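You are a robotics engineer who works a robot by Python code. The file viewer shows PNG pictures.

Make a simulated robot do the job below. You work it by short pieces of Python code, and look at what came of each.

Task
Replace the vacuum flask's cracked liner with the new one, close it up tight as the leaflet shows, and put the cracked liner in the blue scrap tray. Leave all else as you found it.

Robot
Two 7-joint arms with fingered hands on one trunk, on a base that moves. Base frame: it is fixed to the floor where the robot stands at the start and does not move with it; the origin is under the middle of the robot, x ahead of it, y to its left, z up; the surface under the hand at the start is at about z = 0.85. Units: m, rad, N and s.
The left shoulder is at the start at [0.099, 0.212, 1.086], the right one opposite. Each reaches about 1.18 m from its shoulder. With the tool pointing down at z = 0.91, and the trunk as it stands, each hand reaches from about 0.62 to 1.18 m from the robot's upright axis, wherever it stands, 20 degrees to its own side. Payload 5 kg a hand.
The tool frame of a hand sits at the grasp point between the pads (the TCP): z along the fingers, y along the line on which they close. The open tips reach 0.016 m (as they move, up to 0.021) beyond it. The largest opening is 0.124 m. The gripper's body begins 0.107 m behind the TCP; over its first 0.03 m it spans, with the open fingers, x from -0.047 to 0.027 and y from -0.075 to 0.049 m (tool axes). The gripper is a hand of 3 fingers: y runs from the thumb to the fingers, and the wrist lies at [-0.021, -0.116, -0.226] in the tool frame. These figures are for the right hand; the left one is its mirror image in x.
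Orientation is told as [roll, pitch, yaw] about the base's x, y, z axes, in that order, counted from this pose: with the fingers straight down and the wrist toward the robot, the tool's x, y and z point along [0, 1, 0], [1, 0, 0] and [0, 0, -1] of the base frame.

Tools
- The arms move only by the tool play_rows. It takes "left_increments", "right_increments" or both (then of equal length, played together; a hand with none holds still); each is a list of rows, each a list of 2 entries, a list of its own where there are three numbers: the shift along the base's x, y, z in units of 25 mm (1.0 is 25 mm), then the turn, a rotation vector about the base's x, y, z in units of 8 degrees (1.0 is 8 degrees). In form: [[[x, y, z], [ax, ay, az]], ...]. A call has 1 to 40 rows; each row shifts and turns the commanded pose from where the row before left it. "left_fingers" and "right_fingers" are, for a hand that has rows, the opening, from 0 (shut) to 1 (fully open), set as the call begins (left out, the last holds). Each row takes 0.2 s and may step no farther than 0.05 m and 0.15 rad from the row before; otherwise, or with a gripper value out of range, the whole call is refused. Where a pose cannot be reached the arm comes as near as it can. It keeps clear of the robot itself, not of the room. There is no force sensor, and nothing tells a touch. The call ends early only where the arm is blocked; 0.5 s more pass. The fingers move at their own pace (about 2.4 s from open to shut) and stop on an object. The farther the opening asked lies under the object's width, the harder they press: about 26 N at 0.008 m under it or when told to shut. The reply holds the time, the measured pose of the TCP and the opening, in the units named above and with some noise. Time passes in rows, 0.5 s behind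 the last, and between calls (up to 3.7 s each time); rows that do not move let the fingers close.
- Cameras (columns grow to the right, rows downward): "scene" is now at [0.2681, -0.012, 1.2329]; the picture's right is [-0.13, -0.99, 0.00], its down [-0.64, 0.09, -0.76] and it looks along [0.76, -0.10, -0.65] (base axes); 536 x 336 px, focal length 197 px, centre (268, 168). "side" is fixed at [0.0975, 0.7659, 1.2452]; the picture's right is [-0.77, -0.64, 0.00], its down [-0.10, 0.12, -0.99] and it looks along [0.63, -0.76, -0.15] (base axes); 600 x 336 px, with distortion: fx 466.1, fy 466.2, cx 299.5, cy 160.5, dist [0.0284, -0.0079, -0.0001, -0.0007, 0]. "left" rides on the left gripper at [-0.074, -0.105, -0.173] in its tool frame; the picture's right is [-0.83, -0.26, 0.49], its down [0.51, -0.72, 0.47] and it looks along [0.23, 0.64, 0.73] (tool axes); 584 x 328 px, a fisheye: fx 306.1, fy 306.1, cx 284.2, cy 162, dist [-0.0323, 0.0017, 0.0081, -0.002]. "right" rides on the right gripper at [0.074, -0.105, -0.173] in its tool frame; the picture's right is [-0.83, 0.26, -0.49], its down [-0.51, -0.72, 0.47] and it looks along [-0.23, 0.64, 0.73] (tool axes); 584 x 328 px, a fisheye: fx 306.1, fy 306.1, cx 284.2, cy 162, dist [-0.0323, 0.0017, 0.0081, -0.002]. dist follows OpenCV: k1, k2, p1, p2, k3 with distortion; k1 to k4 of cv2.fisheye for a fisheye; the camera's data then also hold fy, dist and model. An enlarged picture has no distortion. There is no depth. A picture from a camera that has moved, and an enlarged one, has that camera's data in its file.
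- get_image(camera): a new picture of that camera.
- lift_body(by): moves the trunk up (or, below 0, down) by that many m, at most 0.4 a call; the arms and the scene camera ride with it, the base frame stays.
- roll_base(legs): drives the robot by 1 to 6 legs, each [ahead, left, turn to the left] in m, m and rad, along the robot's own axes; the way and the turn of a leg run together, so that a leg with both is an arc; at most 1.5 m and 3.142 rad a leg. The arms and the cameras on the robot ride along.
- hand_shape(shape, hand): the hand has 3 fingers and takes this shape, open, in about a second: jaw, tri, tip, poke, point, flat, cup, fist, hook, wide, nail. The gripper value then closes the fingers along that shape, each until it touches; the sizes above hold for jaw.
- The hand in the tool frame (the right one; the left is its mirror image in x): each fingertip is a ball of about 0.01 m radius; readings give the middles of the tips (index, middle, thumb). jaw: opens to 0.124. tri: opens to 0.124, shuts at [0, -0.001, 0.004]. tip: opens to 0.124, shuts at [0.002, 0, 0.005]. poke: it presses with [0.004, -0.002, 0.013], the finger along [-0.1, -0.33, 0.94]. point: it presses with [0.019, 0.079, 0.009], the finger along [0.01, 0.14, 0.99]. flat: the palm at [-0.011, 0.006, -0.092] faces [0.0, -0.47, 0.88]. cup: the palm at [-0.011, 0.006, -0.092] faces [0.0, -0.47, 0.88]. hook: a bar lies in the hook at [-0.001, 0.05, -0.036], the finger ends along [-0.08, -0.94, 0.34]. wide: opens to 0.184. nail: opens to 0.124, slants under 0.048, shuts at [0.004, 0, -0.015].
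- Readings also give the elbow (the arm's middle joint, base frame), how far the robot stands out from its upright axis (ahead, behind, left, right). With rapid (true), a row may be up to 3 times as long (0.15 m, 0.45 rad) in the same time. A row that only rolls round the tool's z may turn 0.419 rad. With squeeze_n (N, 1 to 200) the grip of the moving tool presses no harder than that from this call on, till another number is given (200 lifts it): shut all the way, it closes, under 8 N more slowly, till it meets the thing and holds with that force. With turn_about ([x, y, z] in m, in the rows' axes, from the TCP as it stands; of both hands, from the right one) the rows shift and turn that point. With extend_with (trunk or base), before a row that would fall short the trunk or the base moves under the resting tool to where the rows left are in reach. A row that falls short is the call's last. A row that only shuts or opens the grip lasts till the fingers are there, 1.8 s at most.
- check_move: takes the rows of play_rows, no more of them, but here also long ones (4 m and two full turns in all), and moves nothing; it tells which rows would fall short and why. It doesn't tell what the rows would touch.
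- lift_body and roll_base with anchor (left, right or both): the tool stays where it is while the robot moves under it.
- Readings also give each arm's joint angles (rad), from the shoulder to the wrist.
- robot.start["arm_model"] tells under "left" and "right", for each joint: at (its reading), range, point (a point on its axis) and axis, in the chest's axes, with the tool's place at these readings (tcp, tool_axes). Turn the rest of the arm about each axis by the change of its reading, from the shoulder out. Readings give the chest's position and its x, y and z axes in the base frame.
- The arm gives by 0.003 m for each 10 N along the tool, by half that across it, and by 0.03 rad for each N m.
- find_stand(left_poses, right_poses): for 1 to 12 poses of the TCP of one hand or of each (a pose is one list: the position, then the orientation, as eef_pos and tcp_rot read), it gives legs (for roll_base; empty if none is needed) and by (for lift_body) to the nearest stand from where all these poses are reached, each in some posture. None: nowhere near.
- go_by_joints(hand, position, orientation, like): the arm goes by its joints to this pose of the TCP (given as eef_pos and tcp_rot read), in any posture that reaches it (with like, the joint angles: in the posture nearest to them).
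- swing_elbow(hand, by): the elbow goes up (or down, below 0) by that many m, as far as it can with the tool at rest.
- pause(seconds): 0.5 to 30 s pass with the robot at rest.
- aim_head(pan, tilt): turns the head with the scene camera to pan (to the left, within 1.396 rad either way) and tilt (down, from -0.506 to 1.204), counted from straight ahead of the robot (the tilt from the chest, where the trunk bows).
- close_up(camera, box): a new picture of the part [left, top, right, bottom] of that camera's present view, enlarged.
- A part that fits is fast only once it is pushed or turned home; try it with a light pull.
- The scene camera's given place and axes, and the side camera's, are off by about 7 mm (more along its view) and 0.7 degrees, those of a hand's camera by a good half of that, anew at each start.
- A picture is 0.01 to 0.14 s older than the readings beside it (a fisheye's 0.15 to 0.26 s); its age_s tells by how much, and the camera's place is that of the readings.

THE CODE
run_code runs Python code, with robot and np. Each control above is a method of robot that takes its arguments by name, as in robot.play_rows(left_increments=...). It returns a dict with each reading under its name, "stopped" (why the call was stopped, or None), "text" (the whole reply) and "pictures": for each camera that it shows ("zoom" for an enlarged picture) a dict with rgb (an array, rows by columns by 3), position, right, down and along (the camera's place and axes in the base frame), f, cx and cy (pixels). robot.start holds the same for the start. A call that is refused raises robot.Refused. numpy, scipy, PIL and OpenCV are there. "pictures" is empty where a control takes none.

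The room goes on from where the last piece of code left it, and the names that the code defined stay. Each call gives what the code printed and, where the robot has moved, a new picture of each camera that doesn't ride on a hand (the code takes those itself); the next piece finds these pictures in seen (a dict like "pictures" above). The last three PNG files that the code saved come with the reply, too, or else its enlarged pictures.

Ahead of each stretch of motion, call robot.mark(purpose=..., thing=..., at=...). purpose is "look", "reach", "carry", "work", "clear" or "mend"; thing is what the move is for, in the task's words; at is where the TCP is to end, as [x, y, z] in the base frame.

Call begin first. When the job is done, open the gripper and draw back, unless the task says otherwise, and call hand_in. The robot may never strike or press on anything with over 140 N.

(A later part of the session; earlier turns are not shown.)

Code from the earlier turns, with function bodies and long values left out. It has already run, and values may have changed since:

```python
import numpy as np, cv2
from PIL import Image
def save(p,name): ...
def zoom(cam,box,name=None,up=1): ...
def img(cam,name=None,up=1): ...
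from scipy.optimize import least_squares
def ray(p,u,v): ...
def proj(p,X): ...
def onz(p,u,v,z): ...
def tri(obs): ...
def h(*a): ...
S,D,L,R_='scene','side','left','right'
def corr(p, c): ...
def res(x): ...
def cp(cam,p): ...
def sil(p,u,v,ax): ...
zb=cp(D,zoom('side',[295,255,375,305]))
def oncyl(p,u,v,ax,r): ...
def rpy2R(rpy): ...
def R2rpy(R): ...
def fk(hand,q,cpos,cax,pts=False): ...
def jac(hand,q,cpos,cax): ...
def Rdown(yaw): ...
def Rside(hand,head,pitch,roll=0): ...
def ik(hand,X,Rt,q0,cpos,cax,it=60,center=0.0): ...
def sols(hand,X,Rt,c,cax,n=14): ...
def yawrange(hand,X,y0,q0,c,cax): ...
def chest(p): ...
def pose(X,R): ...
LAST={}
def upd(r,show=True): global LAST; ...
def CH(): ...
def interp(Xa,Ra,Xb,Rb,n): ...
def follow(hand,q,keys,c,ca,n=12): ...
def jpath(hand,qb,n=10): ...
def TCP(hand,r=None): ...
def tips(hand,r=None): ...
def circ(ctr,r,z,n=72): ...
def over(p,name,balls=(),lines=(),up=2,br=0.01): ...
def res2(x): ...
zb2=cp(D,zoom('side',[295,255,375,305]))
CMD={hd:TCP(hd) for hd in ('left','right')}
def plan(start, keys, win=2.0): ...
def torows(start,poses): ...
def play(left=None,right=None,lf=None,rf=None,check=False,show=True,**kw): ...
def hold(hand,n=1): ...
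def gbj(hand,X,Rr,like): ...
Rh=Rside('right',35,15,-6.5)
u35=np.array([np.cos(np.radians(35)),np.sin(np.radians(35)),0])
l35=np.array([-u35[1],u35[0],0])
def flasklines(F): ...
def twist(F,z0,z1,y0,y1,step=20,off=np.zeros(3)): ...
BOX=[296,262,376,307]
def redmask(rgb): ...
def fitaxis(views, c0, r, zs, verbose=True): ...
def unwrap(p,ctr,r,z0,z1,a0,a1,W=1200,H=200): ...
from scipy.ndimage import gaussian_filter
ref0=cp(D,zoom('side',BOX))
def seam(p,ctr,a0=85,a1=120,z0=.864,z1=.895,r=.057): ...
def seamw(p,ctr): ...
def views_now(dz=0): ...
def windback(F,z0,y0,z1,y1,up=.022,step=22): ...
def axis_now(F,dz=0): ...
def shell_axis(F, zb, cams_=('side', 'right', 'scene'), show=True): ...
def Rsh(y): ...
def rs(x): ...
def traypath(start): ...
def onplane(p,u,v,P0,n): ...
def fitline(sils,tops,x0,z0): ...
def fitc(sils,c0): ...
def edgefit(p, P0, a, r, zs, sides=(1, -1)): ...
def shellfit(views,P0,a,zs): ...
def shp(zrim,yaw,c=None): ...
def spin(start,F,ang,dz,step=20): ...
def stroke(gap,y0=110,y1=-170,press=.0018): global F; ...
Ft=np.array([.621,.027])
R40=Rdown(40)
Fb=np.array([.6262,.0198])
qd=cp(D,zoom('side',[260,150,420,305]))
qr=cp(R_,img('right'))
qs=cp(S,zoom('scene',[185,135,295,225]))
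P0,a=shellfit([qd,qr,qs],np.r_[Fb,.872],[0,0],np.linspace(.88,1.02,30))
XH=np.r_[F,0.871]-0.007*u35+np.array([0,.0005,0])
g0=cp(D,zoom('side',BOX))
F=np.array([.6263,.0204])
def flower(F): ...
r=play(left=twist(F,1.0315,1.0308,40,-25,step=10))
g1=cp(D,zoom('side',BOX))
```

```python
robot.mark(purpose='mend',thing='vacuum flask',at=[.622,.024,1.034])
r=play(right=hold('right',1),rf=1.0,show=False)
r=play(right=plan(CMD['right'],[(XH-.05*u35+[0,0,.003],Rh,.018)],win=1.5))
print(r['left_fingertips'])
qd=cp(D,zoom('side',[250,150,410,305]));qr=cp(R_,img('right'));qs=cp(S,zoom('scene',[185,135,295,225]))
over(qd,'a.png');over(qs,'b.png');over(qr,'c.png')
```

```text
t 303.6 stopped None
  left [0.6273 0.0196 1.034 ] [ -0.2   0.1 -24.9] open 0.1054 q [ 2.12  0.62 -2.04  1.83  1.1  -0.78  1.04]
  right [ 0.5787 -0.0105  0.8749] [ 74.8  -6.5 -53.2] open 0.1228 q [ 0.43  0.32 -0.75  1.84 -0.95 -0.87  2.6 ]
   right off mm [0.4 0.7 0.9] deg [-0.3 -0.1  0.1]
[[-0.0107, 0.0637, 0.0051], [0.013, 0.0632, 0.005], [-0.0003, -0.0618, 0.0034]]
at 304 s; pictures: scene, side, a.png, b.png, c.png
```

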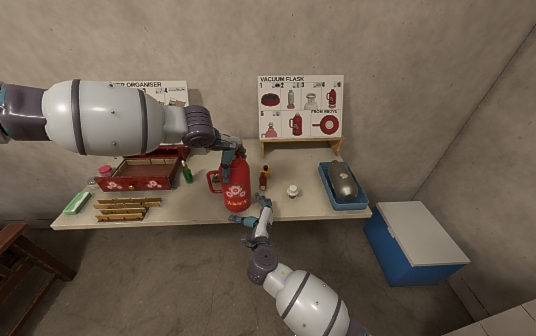

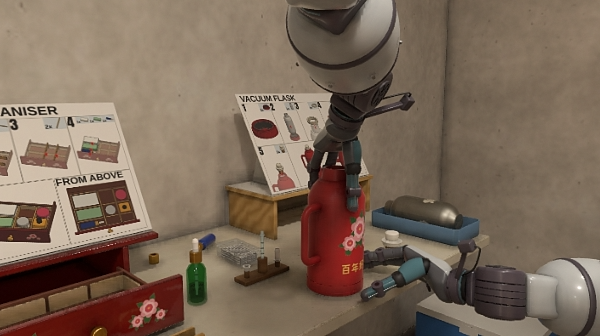

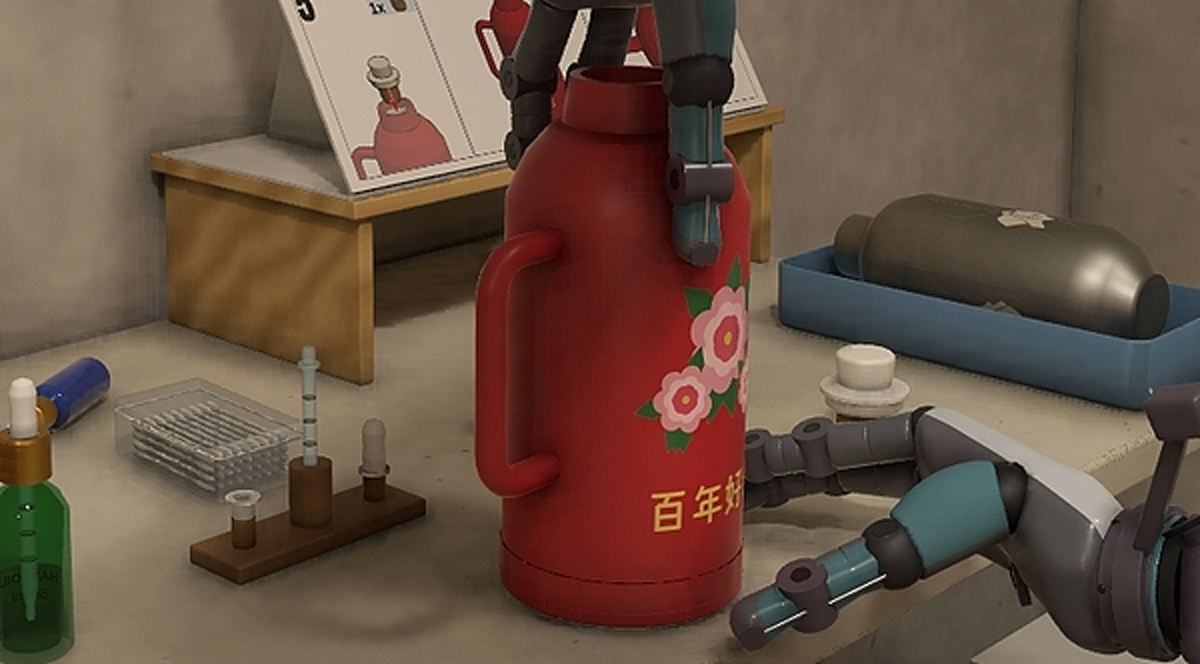

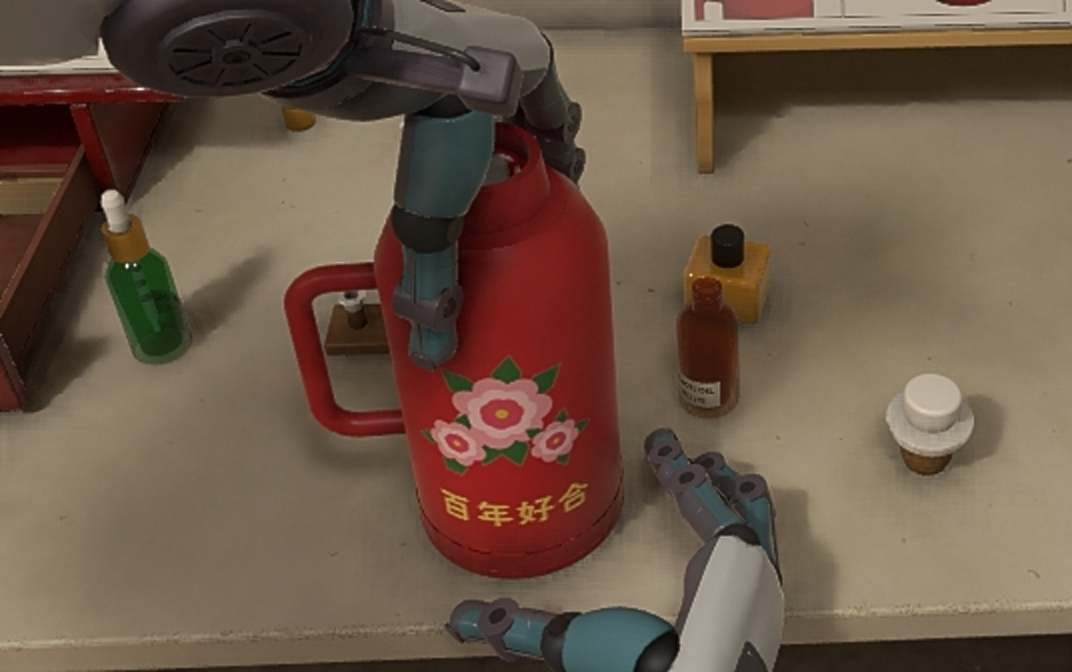

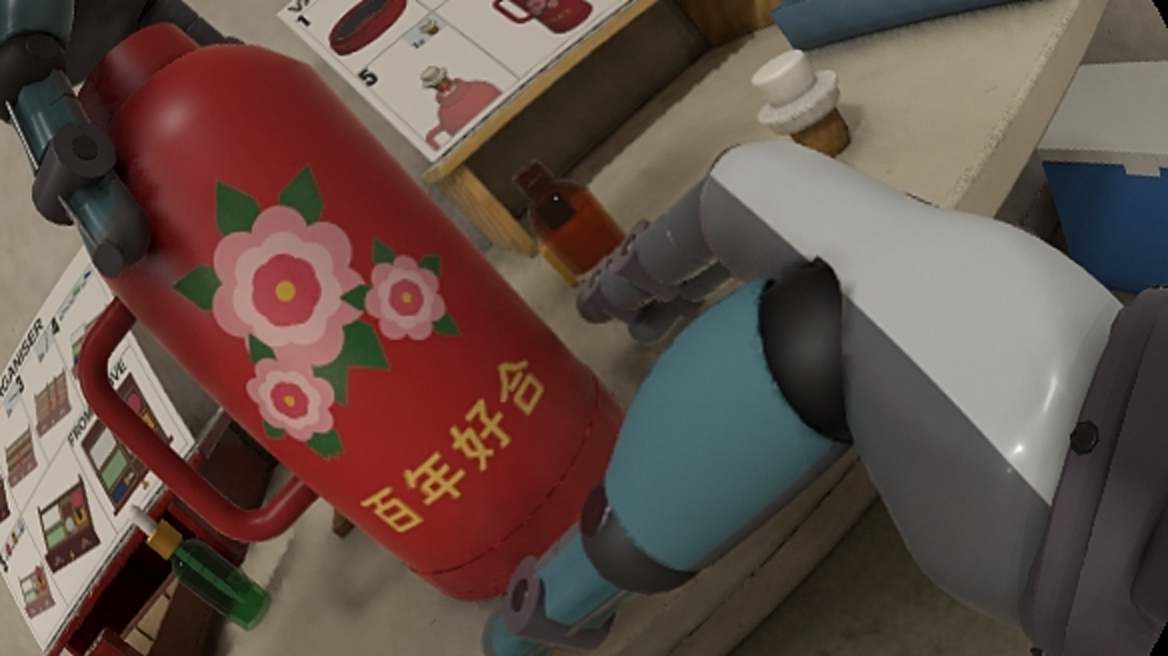

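```python
F=axis_now(np.array([.626,.0205]))
g2=cp(D,zoom('side',BOX));over(g2,'a.png')
def seam2(p,ctr,a0=90,a1=160):
    U=unwrap(p,ctr,.057,.866,.879,a0,a1,W=140,H=130)[...,0]
    base=(U[:20].mean(0)+U[-20:].mean(0))/2; d=1-U/base
    w=d[25:105].sum(0)*.1
    return [round(float(c.mean()),3) for c in np.array_split(w,4)],round(float(w.mean()),3)
print('start',seam2(zb,np.array([.6197,.0279])),seam2(zb2,np.array([.6183,.0273])))
print('now',seam2(g2,F),flower(F))
U=[unwrap(p,c_,.057,.85,.905,85,175,H=330) for p,c_ in ((zb2,np.array([.6183,.0273])),(g2,F))]
Image.fromarray(np.clip(np.concatenate(U,0)*1.5,0,255).astype(np.uint8)).save('b.png')
```

```text
axis [0.626  0.0222] edge residuals mm [np.float64(0.4), np.float64(0.4), np.float64(-0.0), np.float64(-0.1)]
start ([0.429, 0.37, 0.201, 0.336], 0.334) ([0.283, 0.277, 0.177, 0.335], 0.268)
now ([0.408, 0.288, 0.209, 0.399], 0.326) (np.float64(180.8), np.float64(0.9802), np.float64(0.44))
at 304 s; pictures: a.png, b.png
```

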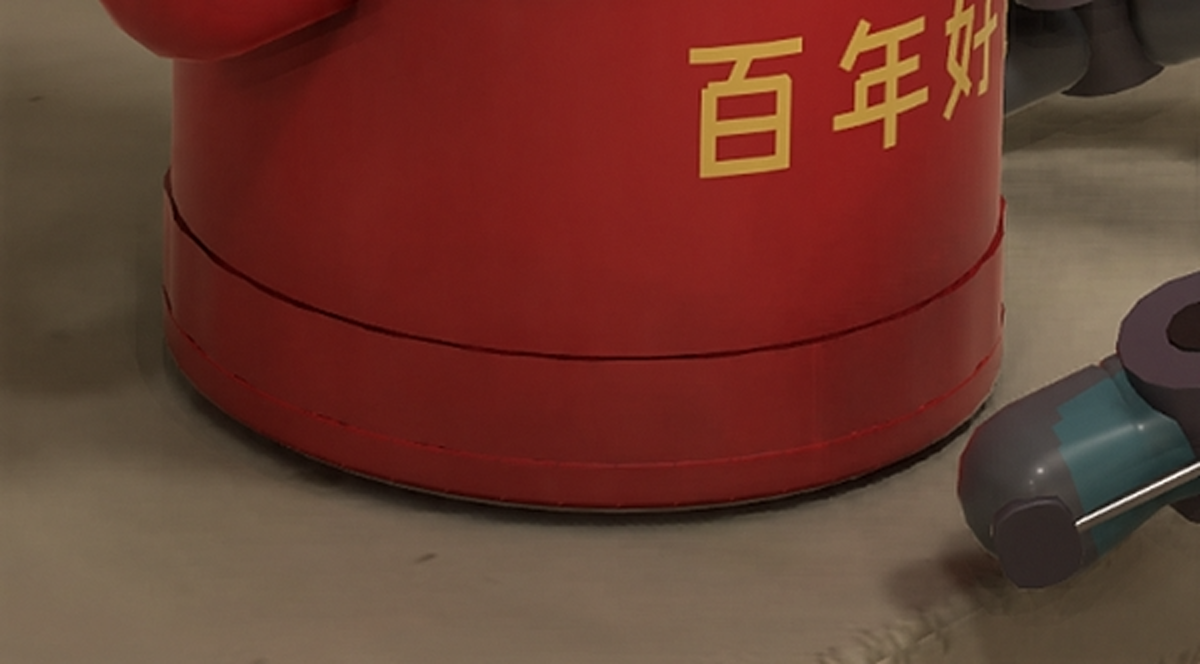

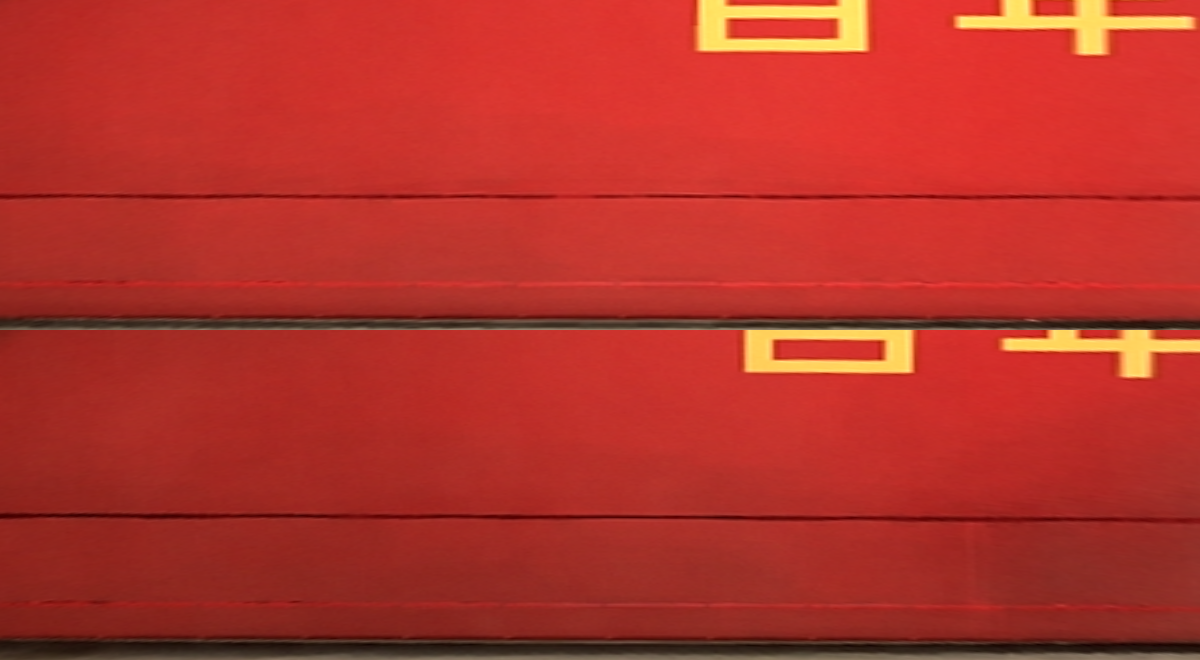

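```python
F=np.array([.6263,.0213])
robot.mark(purpose='work',thing="vacuum flask's shell",at=[F[0],F[1],1.026])
R25=Rdown(-25)
p=[(np.r_[F,1.029],R25),(np.r_[F,1.026],R25)]+twist(F,1.026,1.0255,-25,-45,step=5)
r=play(left=p)
print(r['left_fingertips'])
g3=cp(D,zoom('side',BOX));over(g3,'a.png')
F3=axis_now(F)
print('now',seam2(g3,F3),flower(F3))
U=[unwrap(p_,c_,.057,.848,.905,85,175,H=330) for p_,c_ in ((g2,np.array([.626,.0222])),(g3,F3))]
im=np.concatenate(U,0);g=im[...,0];g=(g-gaussian_filter(g,(3,25)))*8+128
Image.fromarray(np.clip(g,0,255).astype(np.uint8)).save('b.png')
```

```text
t 305.5 stopped None
  left [0.6262 0.0199 1.0341] [ -0.3  -0.2 -44.4] open 0.103 q [ 2.13  0.64 -2.07  1.76  1.43 -0.59  0.46]
  right [ 0.5779 -0.0108  0.8746] [ 74.9  -6.5 -53.2] open 0.1228 q [ 0.43  0.32 -0.75  1.84 -0.94 -0.87  2.59]
   left off mm [-0.1 -1.4  8.6] deg [-0.3  0.1  0.6]
[[-0.0119, 0.0634, 0.005], [0.012, 0.0633, 0.0047], [-0.0019, -0.0623, 0.0026]]
axis [0.6256 0.0166] edge residuals mm [np.float64(-0.1), np.float64(0.2), np.float64(-3.4), np.float64(-0.7)]
now ([0.448, 0.357, 0.372, 0.403], 0.395) (np.float64(158.4), np.float64(0.9802), np.float64(0.46))
at 306 s; pictures: scene, side, a.png, b.png
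```

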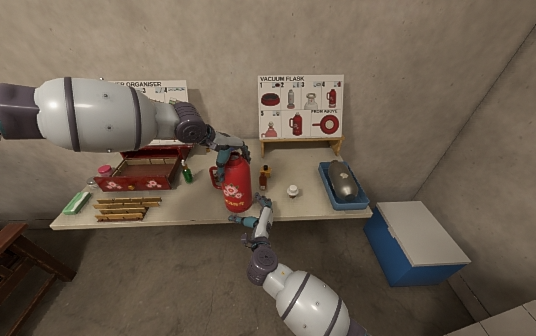

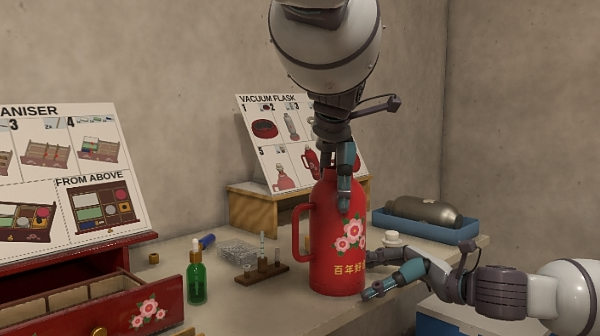

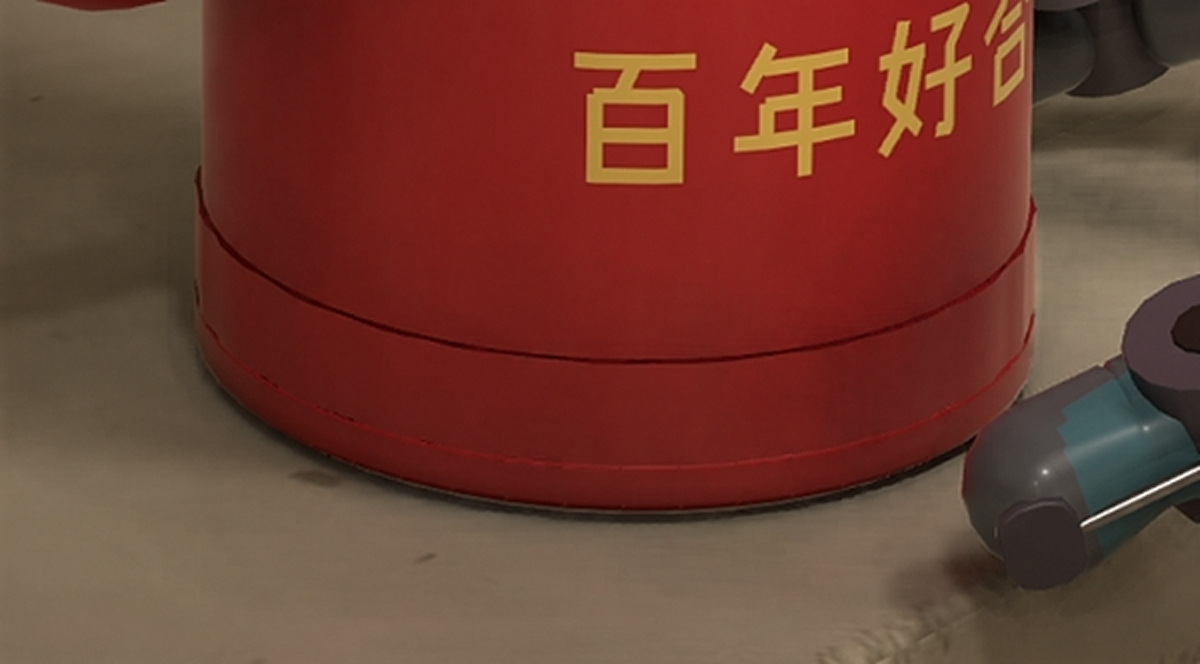

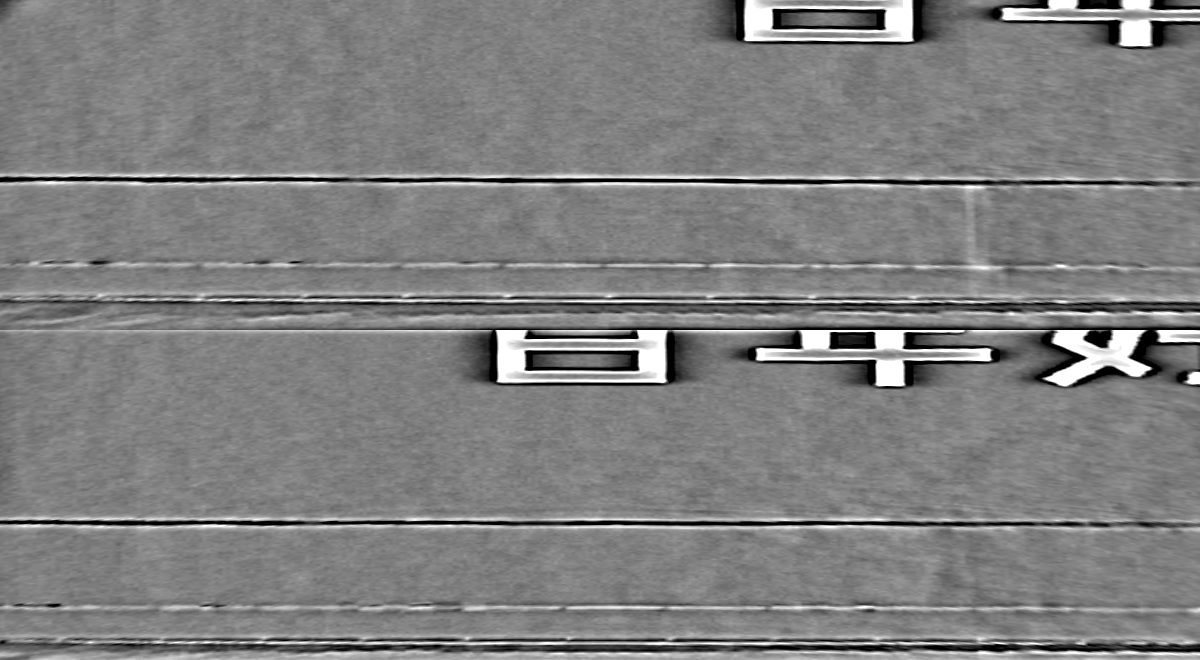

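```python
print(CMD); print(TCP('left'),TCP('right')); print(LAST['text'])
```

```text
{'left': (array([0.6263, 0.0213, 1.0255]), array([[ 0.7071,  0.7071,  0.    ],
       [ 0.7071, -0.7071,  0.    ],
       [ 0.    ,  0.    , -1.    ]])), 'right': (array([ 0.5783, -0.0112,  0.874 ]), array([[ 0.1457,  0.5939,  0.7912],
       [ 0.2402, -0.7971,  0.554 ],
       [ 0.9597,  0.1093, -0.2588]]))}
(array([0.6262, 0.0199, 1.0341]), array([[ 0.6997,  0.7144, -0.0014],
       [ 0.7144, -0.6997, -0.0057],
       [-0.005 ,  0.003 , -1.    ]])) (array([ 0.5779, -0.0108,  0.8746]), array([[ 0.1421,  0.5955,  0.7907],
       [ 0.2436, -0.7952,  0.5552],
       [ 0.9594,  0.1138, -0.2581]]))
time: 305.5
left_eef_pos: [0.6262, 0.0199, 1.0341]
left_tcp_rot: [-0.005, -0.003, -0.775]
left_opening: 0.103
left_shape: tri
left_fingertips: [[-0.0119, 0.0634, 0.005], [0.012, 0.0633, 0.0047], [-0.0019, -0.0623, 0.0026]]
left_joint angles: [2.133, 0.641, -2.068, 1.761, 1.433, -0.59, 0.457]
left_elbow: [0.3189, 0.4565, 1.414]
right_eef_pos: [0.5779, -0.0108, 0.8746]
right_tcp_rot: [1.308, -0.114, -0.928]
right_opening: 0.1228
right_shape: jaw
right_fingertips: [[0.0091, 0.0664, 0.0052], [-0.0159, 0.0719, 0.0054], [0.0001, -0.0731, 0.0022]]
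right_joint angles: [0.433, 0.325, -0.75, 1.841, -0.944, -0.871, 2.594]
right_elbow: [0.0115, -0.3561, 0.8701]
left joints allow a turn about the tool's z of: [3.142, -2.793]
trunk travel left (down, up): [-0.515, 0.049]
robot x, y, heading: [-0.1146, -0.0171, -0.005]
stands out: [0.826, 0.26, 0.565, 0.428]
chest position: [-0.0939, -0.0153, 1.3341]
chest axes: [[0.9539, -0.0018, -0.3], [0.0019, 1.0, 0.0], [0.3, -0.0005, 0.9539]]
head pan, tilt: [-0.133, 0.703]
at 306 s; pictures: none, as the robot has not moved
```

```python
ps=img('side','a.png',2); pr=img('right','b.png',2); pz=img('scene','c.png',2)
```

```text
at 306 s; pictures: a.png, b.png, c.png
```

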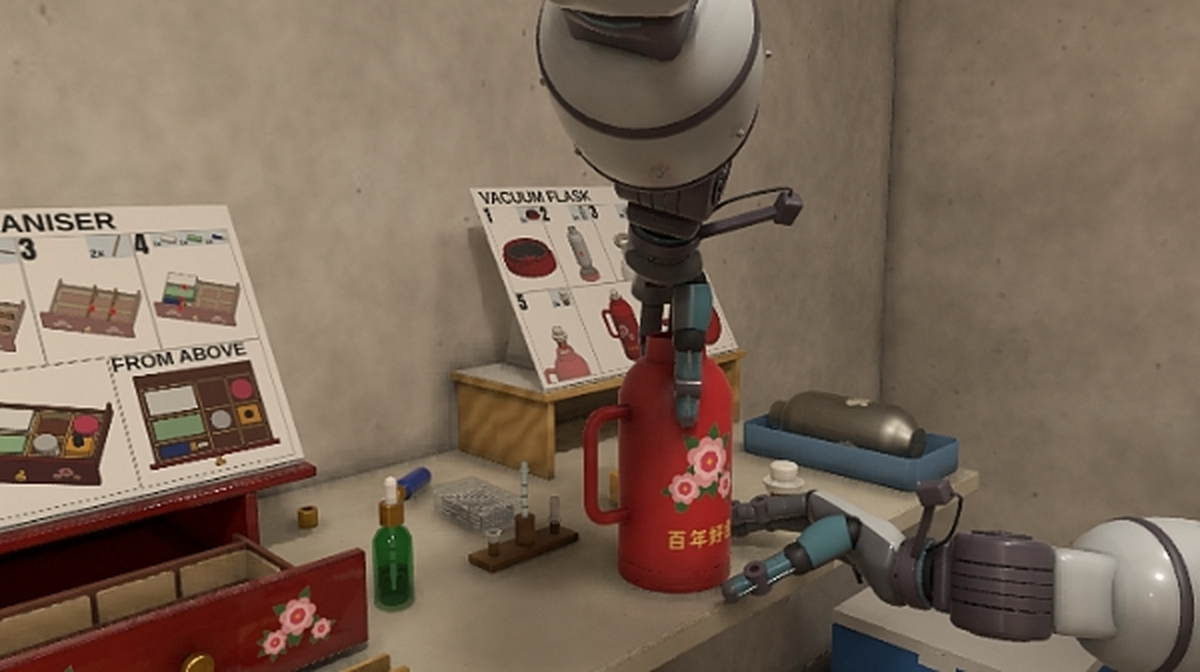

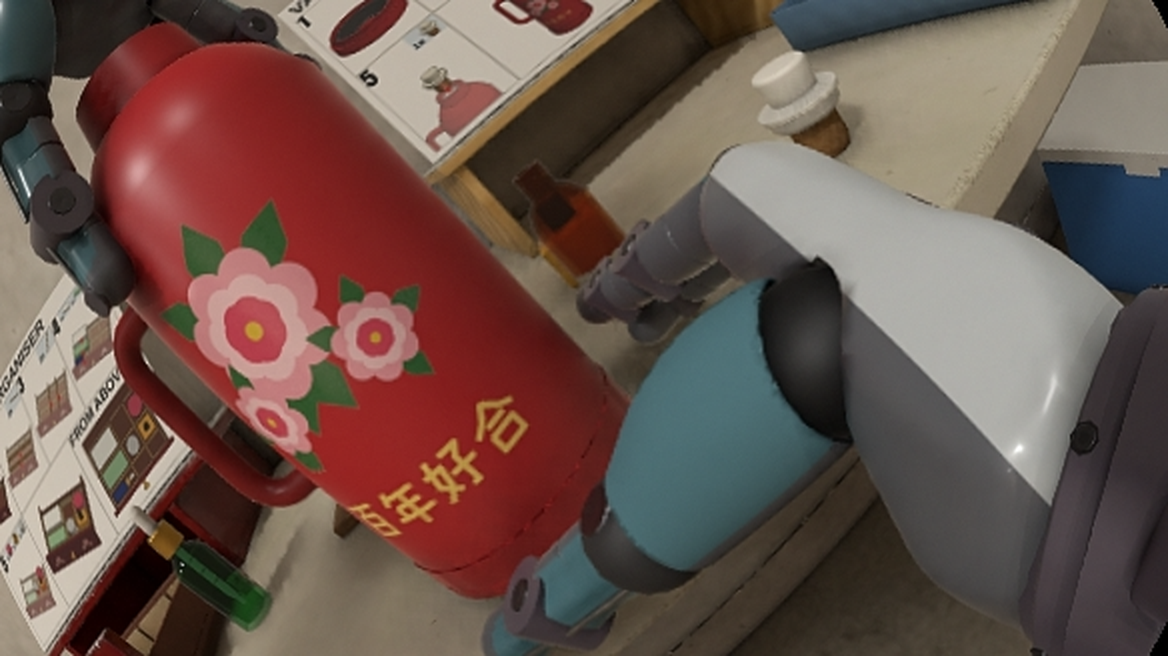

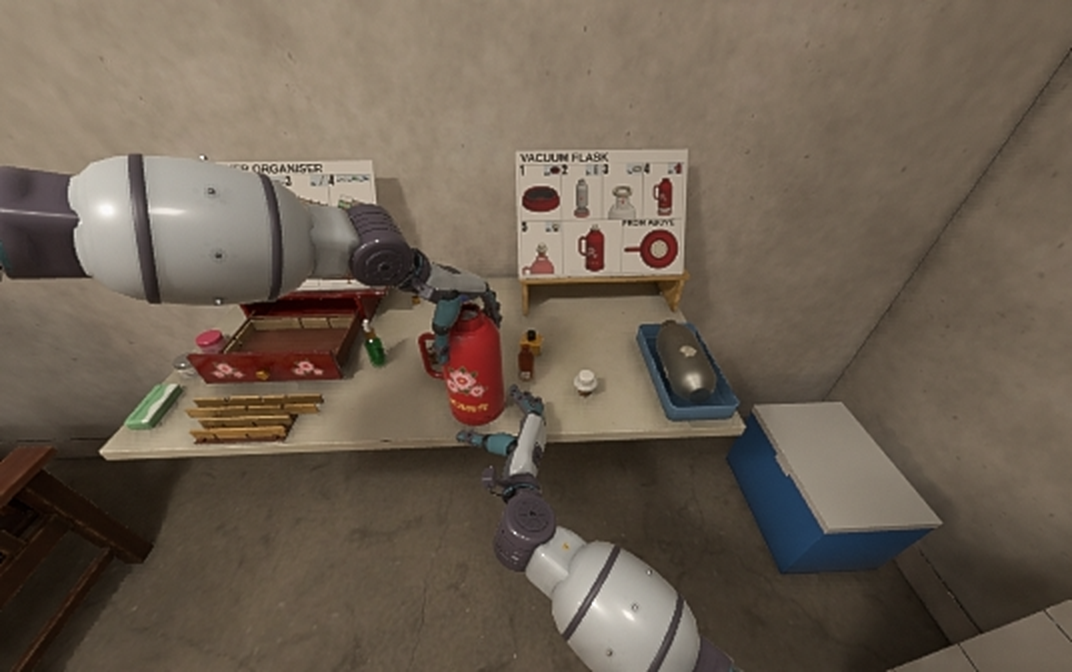

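```python
p=zoom('scene',[254,72,350,142],'a.png',2); p=zoom('side',BOX,'b.png',1.5)
p=zoom('right',[190,170,330,310],'c.png',2)
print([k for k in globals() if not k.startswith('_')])
```

```text
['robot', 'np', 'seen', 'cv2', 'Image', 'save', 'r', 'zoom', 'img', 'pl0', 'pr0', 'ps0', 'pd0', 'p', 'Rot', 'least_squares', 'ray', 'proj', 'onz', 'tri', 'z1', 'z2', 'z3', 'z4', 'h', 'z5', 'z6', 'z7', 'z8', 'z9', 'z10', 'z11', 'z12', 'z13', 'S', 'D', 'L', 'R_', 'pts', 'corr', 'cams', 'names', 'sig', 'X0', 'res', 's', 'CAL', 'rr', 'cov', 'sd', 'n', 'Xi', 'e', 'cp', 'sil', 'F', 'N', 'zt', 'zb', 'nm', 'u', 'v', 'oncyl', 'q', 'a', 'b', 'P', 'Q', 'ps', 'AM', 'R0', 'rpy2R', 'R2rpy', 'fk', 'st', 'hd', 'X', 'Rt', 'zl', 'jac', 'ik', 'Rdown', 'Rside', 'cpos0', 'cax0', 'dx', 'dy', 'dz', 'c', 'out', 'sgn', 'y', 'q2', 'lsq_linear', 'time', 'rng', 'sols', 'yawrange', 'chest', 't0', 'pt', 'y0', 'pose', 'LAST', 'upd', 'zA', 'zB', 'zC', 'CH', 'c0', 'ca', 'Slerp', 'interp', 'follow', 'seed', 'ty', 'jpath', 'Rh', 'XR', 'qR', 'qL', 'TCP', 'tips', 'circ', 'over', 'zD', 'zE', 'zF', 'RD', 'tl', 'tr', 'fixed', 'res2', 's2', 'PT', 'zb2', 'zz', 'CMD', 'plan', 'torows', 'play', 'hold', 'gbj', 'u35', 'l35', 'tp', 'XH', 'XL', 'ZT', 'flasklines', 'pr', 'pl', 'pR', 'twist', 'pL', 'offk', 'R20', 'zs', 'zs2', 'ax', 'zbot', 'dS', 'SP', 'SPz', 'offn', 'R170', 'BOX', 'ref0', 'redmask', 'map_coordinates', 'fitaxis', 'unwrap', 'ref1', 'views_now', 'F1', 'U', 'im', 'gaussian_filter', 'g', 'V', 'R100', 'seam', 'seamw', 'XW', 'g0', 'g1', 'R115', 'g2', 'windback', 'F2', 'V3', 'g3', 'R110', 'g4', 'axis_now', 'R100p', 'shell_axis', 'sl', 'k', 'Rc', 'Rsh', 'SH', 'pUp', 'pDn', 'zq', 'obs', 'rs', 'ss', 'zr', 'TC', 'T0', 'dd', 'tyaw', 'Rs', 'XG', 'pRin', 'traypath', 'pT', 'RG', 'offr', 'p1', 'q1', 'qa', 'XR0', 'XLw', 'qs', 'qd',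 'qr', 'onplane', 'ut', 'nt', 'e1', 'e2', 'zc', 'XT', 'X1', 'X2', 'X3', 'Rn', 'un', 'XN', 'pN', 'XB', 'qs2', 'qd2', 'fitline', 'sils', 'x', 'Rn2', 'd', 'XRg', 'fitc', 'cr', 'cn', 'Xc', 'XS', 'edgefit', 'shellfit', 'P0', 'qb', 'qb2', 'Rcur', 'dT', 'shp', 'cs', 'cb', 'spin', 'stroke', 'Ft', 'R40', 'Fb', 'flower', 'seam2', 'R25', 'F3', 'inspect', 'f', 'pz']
at 306 s; pictures: a.png, b.png, c.png
```

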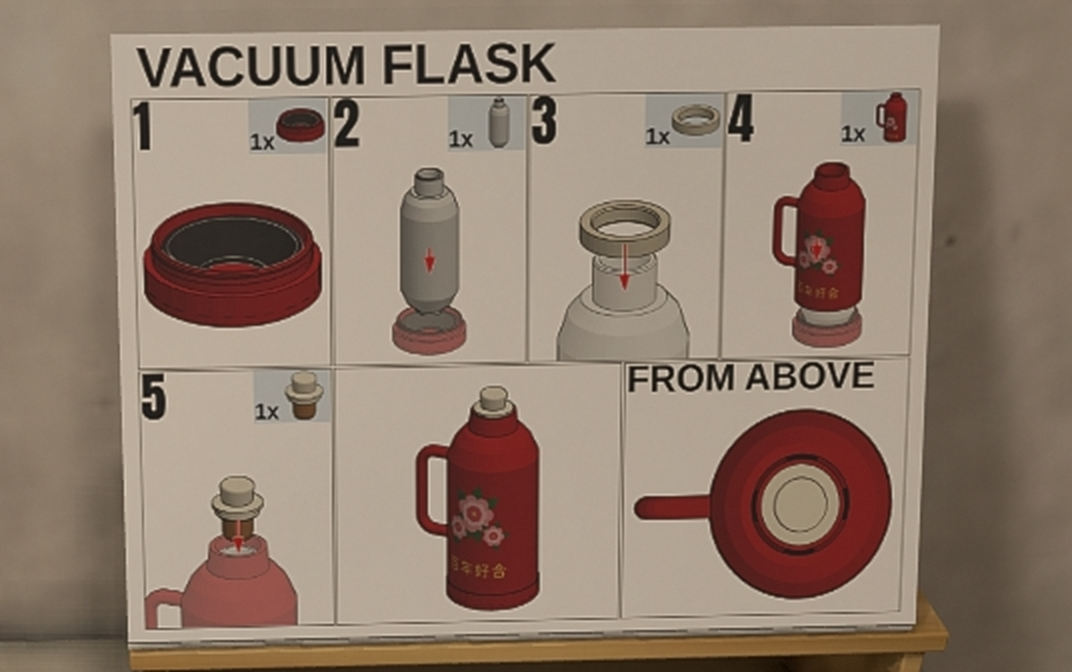

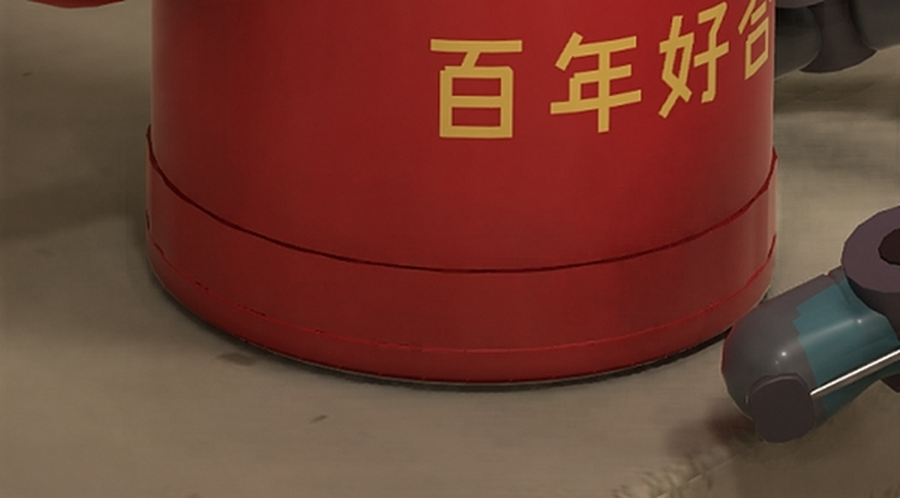

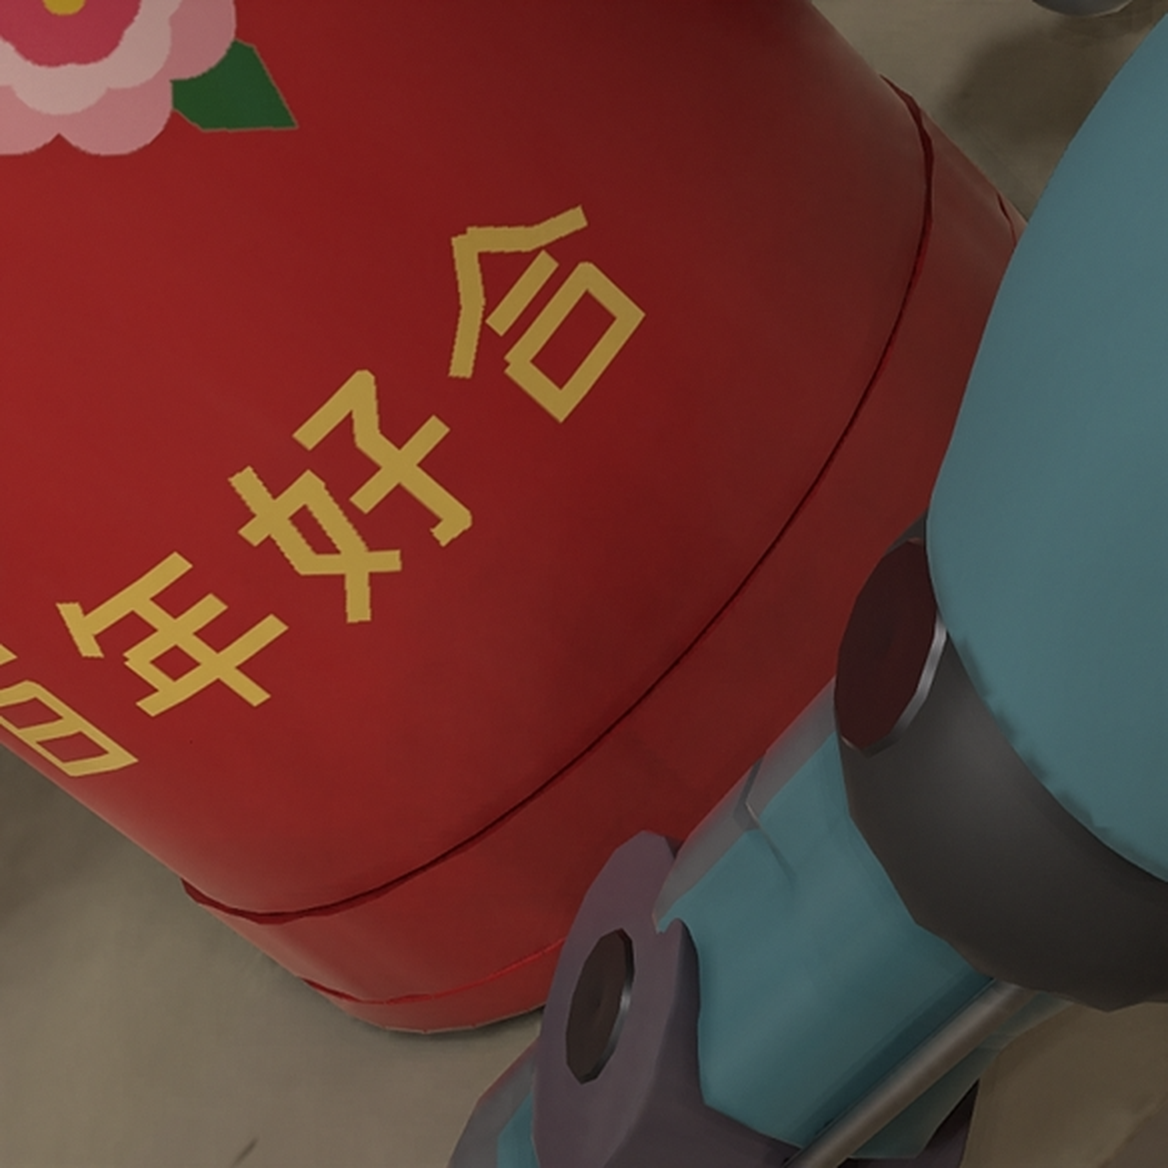

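```python
qs=cp(S,img('scene')); qd=cp(D,img('side')); qr=cp(R_,img('right'))
print('amber',onz(qs,*h(526,378),0.85), 'gold',onz(qs,*h(532,350),0.85))
X,Rr=TCP('left'); t=tips('left'); 
cf=least_squares(lambda c:np.hypot(*(t[:,:2]-c[:2]).T)-c[2],[.626,.02,.063]).x; print('left grip centre',cf)
print(tips('right'))
F=np.array([.626,.018])
zs_=cp(D,zoom('side',BOX)); over(zs_,'a.png',lines=[circ(F,.0575,.8715),circ(F,.0575,.856)])
zr_=cp(R_,zoom('right',[190,170,330,310])); over(zr_,'b.png',lines=[circ(F,.0575,.8715),circ(F,.0575,.856)])
Image.fromarray(ref0['rgb']).resize((900,498),Image.LANCZOS).save('c.png')
```

```text
amber [ 0.6882 -0.0914  0.85  ] gold [ 0.7813 -0.1169  0.85  ]
left grip centre [0.6268 0.019  0.0634]
[[ 0.6228 -0.0585  0.8895]
 [ 0.6227 -0.0689  0.8661]
 [ 0.5361  0.0486  0.8658]]
at 306 s; pictures: a.png, b.png, c.png
```

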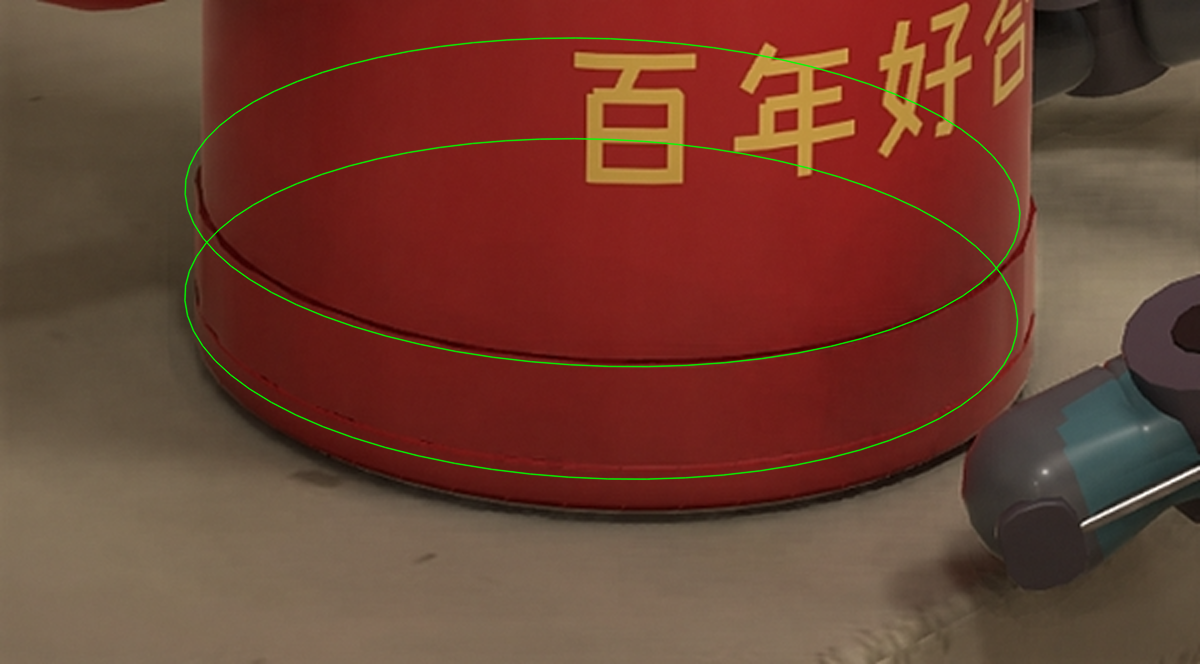

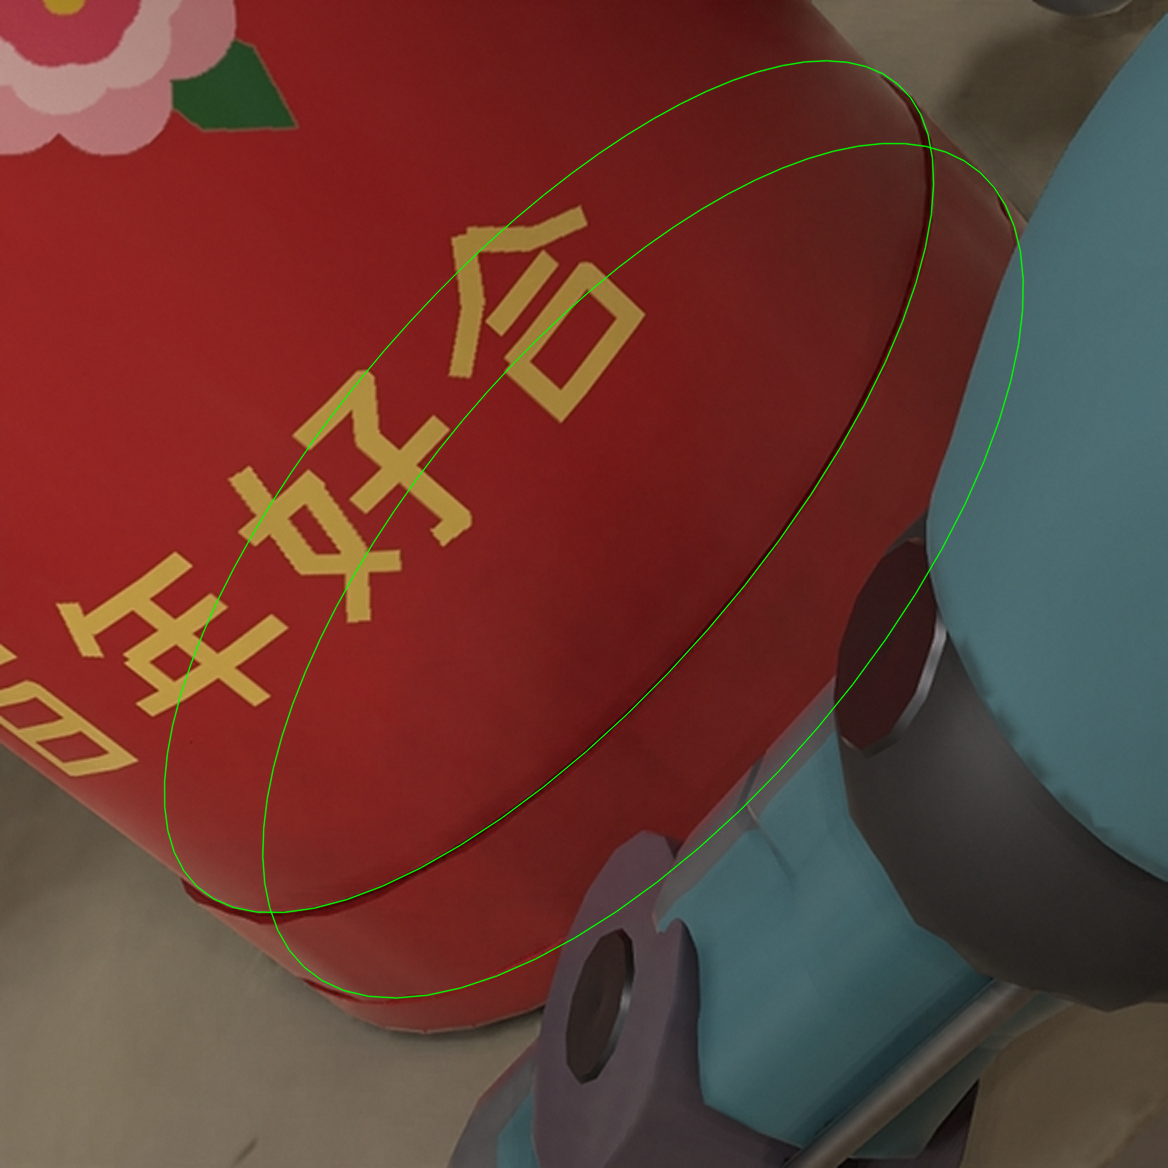

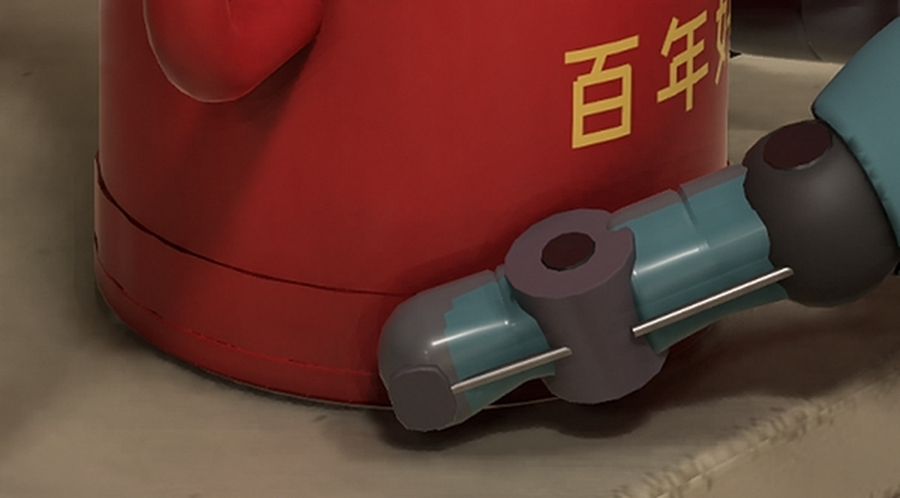

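```python
F=np.array([.6245,.018]); print(u35,l35)
XH=np.r_[F,.871]+.002*u35-.0015*l35
robot.mark(purpose='reach',thing="vacuum flask's base",at=XH.tolist())
Xm=XH-.035*u35+[0,0,.001]
r=play(right=plan(CMD['right'],[(Xm,Rh,.02),(XH,Rh,.014)]),rf=1.0)
print(r['right_fingertips'])
r=play(right=hold('right',3),rf=0.0)
print(r['right_opening'],r['right_fingertips'],tips('right'))
print('flower',flower(F)); zs_=cp(D,zoom('side',BOX,'a.png',1.5)); print(seam2(zs_,F)); img('right','b.png',2); zoom('scene',[215,170,285,225],'c.png',2);
```

```text
[0.8192 0.5736 0.    ] [-0.5736  0.8192  0.    ]
t 307.2 stopped None
  left [0.6263 0.0203 1.0339] [ -0.1  -0.2 -44.5] open 0.1026 q [ 2.12  0.64 -2.07  1.76  1.43 -0.58  0.45]
  right [0.6269 0.0174 0.87  ] [ 75.1  -6.4 -53.5] open 0.1175 q [ 0.52  0.25 -0.76  1.7  -0.95 -0.85  2.61]
   right off mm [-0.1 -0.5 -1. ] deg [ 0.  -0.2 -0.2]
[[0.0087, 0.0731, 0.0022], [-0.0159, 0.0719, 0.0054], [0.0004, -0.0722, 0.0029]]
t 308.4 stopped None
  left [0.6264 0.0202 1.0339] [  0.1  -0.2 -44.9] open 0.1035 q [ 2.12  0.64 -2.07  1.76  1.44 -0.58  0.44]
  right [0.625  0.0183 0.8708] [ 75.   -6.2 -53.2] open 0.1093 q [ 0.52  0.25 -0.76  1.7  -0.94 -0.84  2.61]
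   right off mm [-2.   0.4 -0.2] deg [ 0.1 -0.1  0.2]
0.1093 [[0.0085, 0.0677, 0.0047], [-0.0159, 0.0631, 0.0049], [0.0002, -0.0658, 0.0027]] [[ 0.6703 -0.0309  0.8851]
 [ 0.6642 -0.033   0.8611]
 [ 0.588   0.0722  0.8631]]
flower (np.float64(158.1), np.float64(0.9802), np.float64(0.47))
([0.452, 0.556, -0.201, -1.388], -0.145)
at 308 s; pictures: scene, side, a.png, b.png, c.png
```

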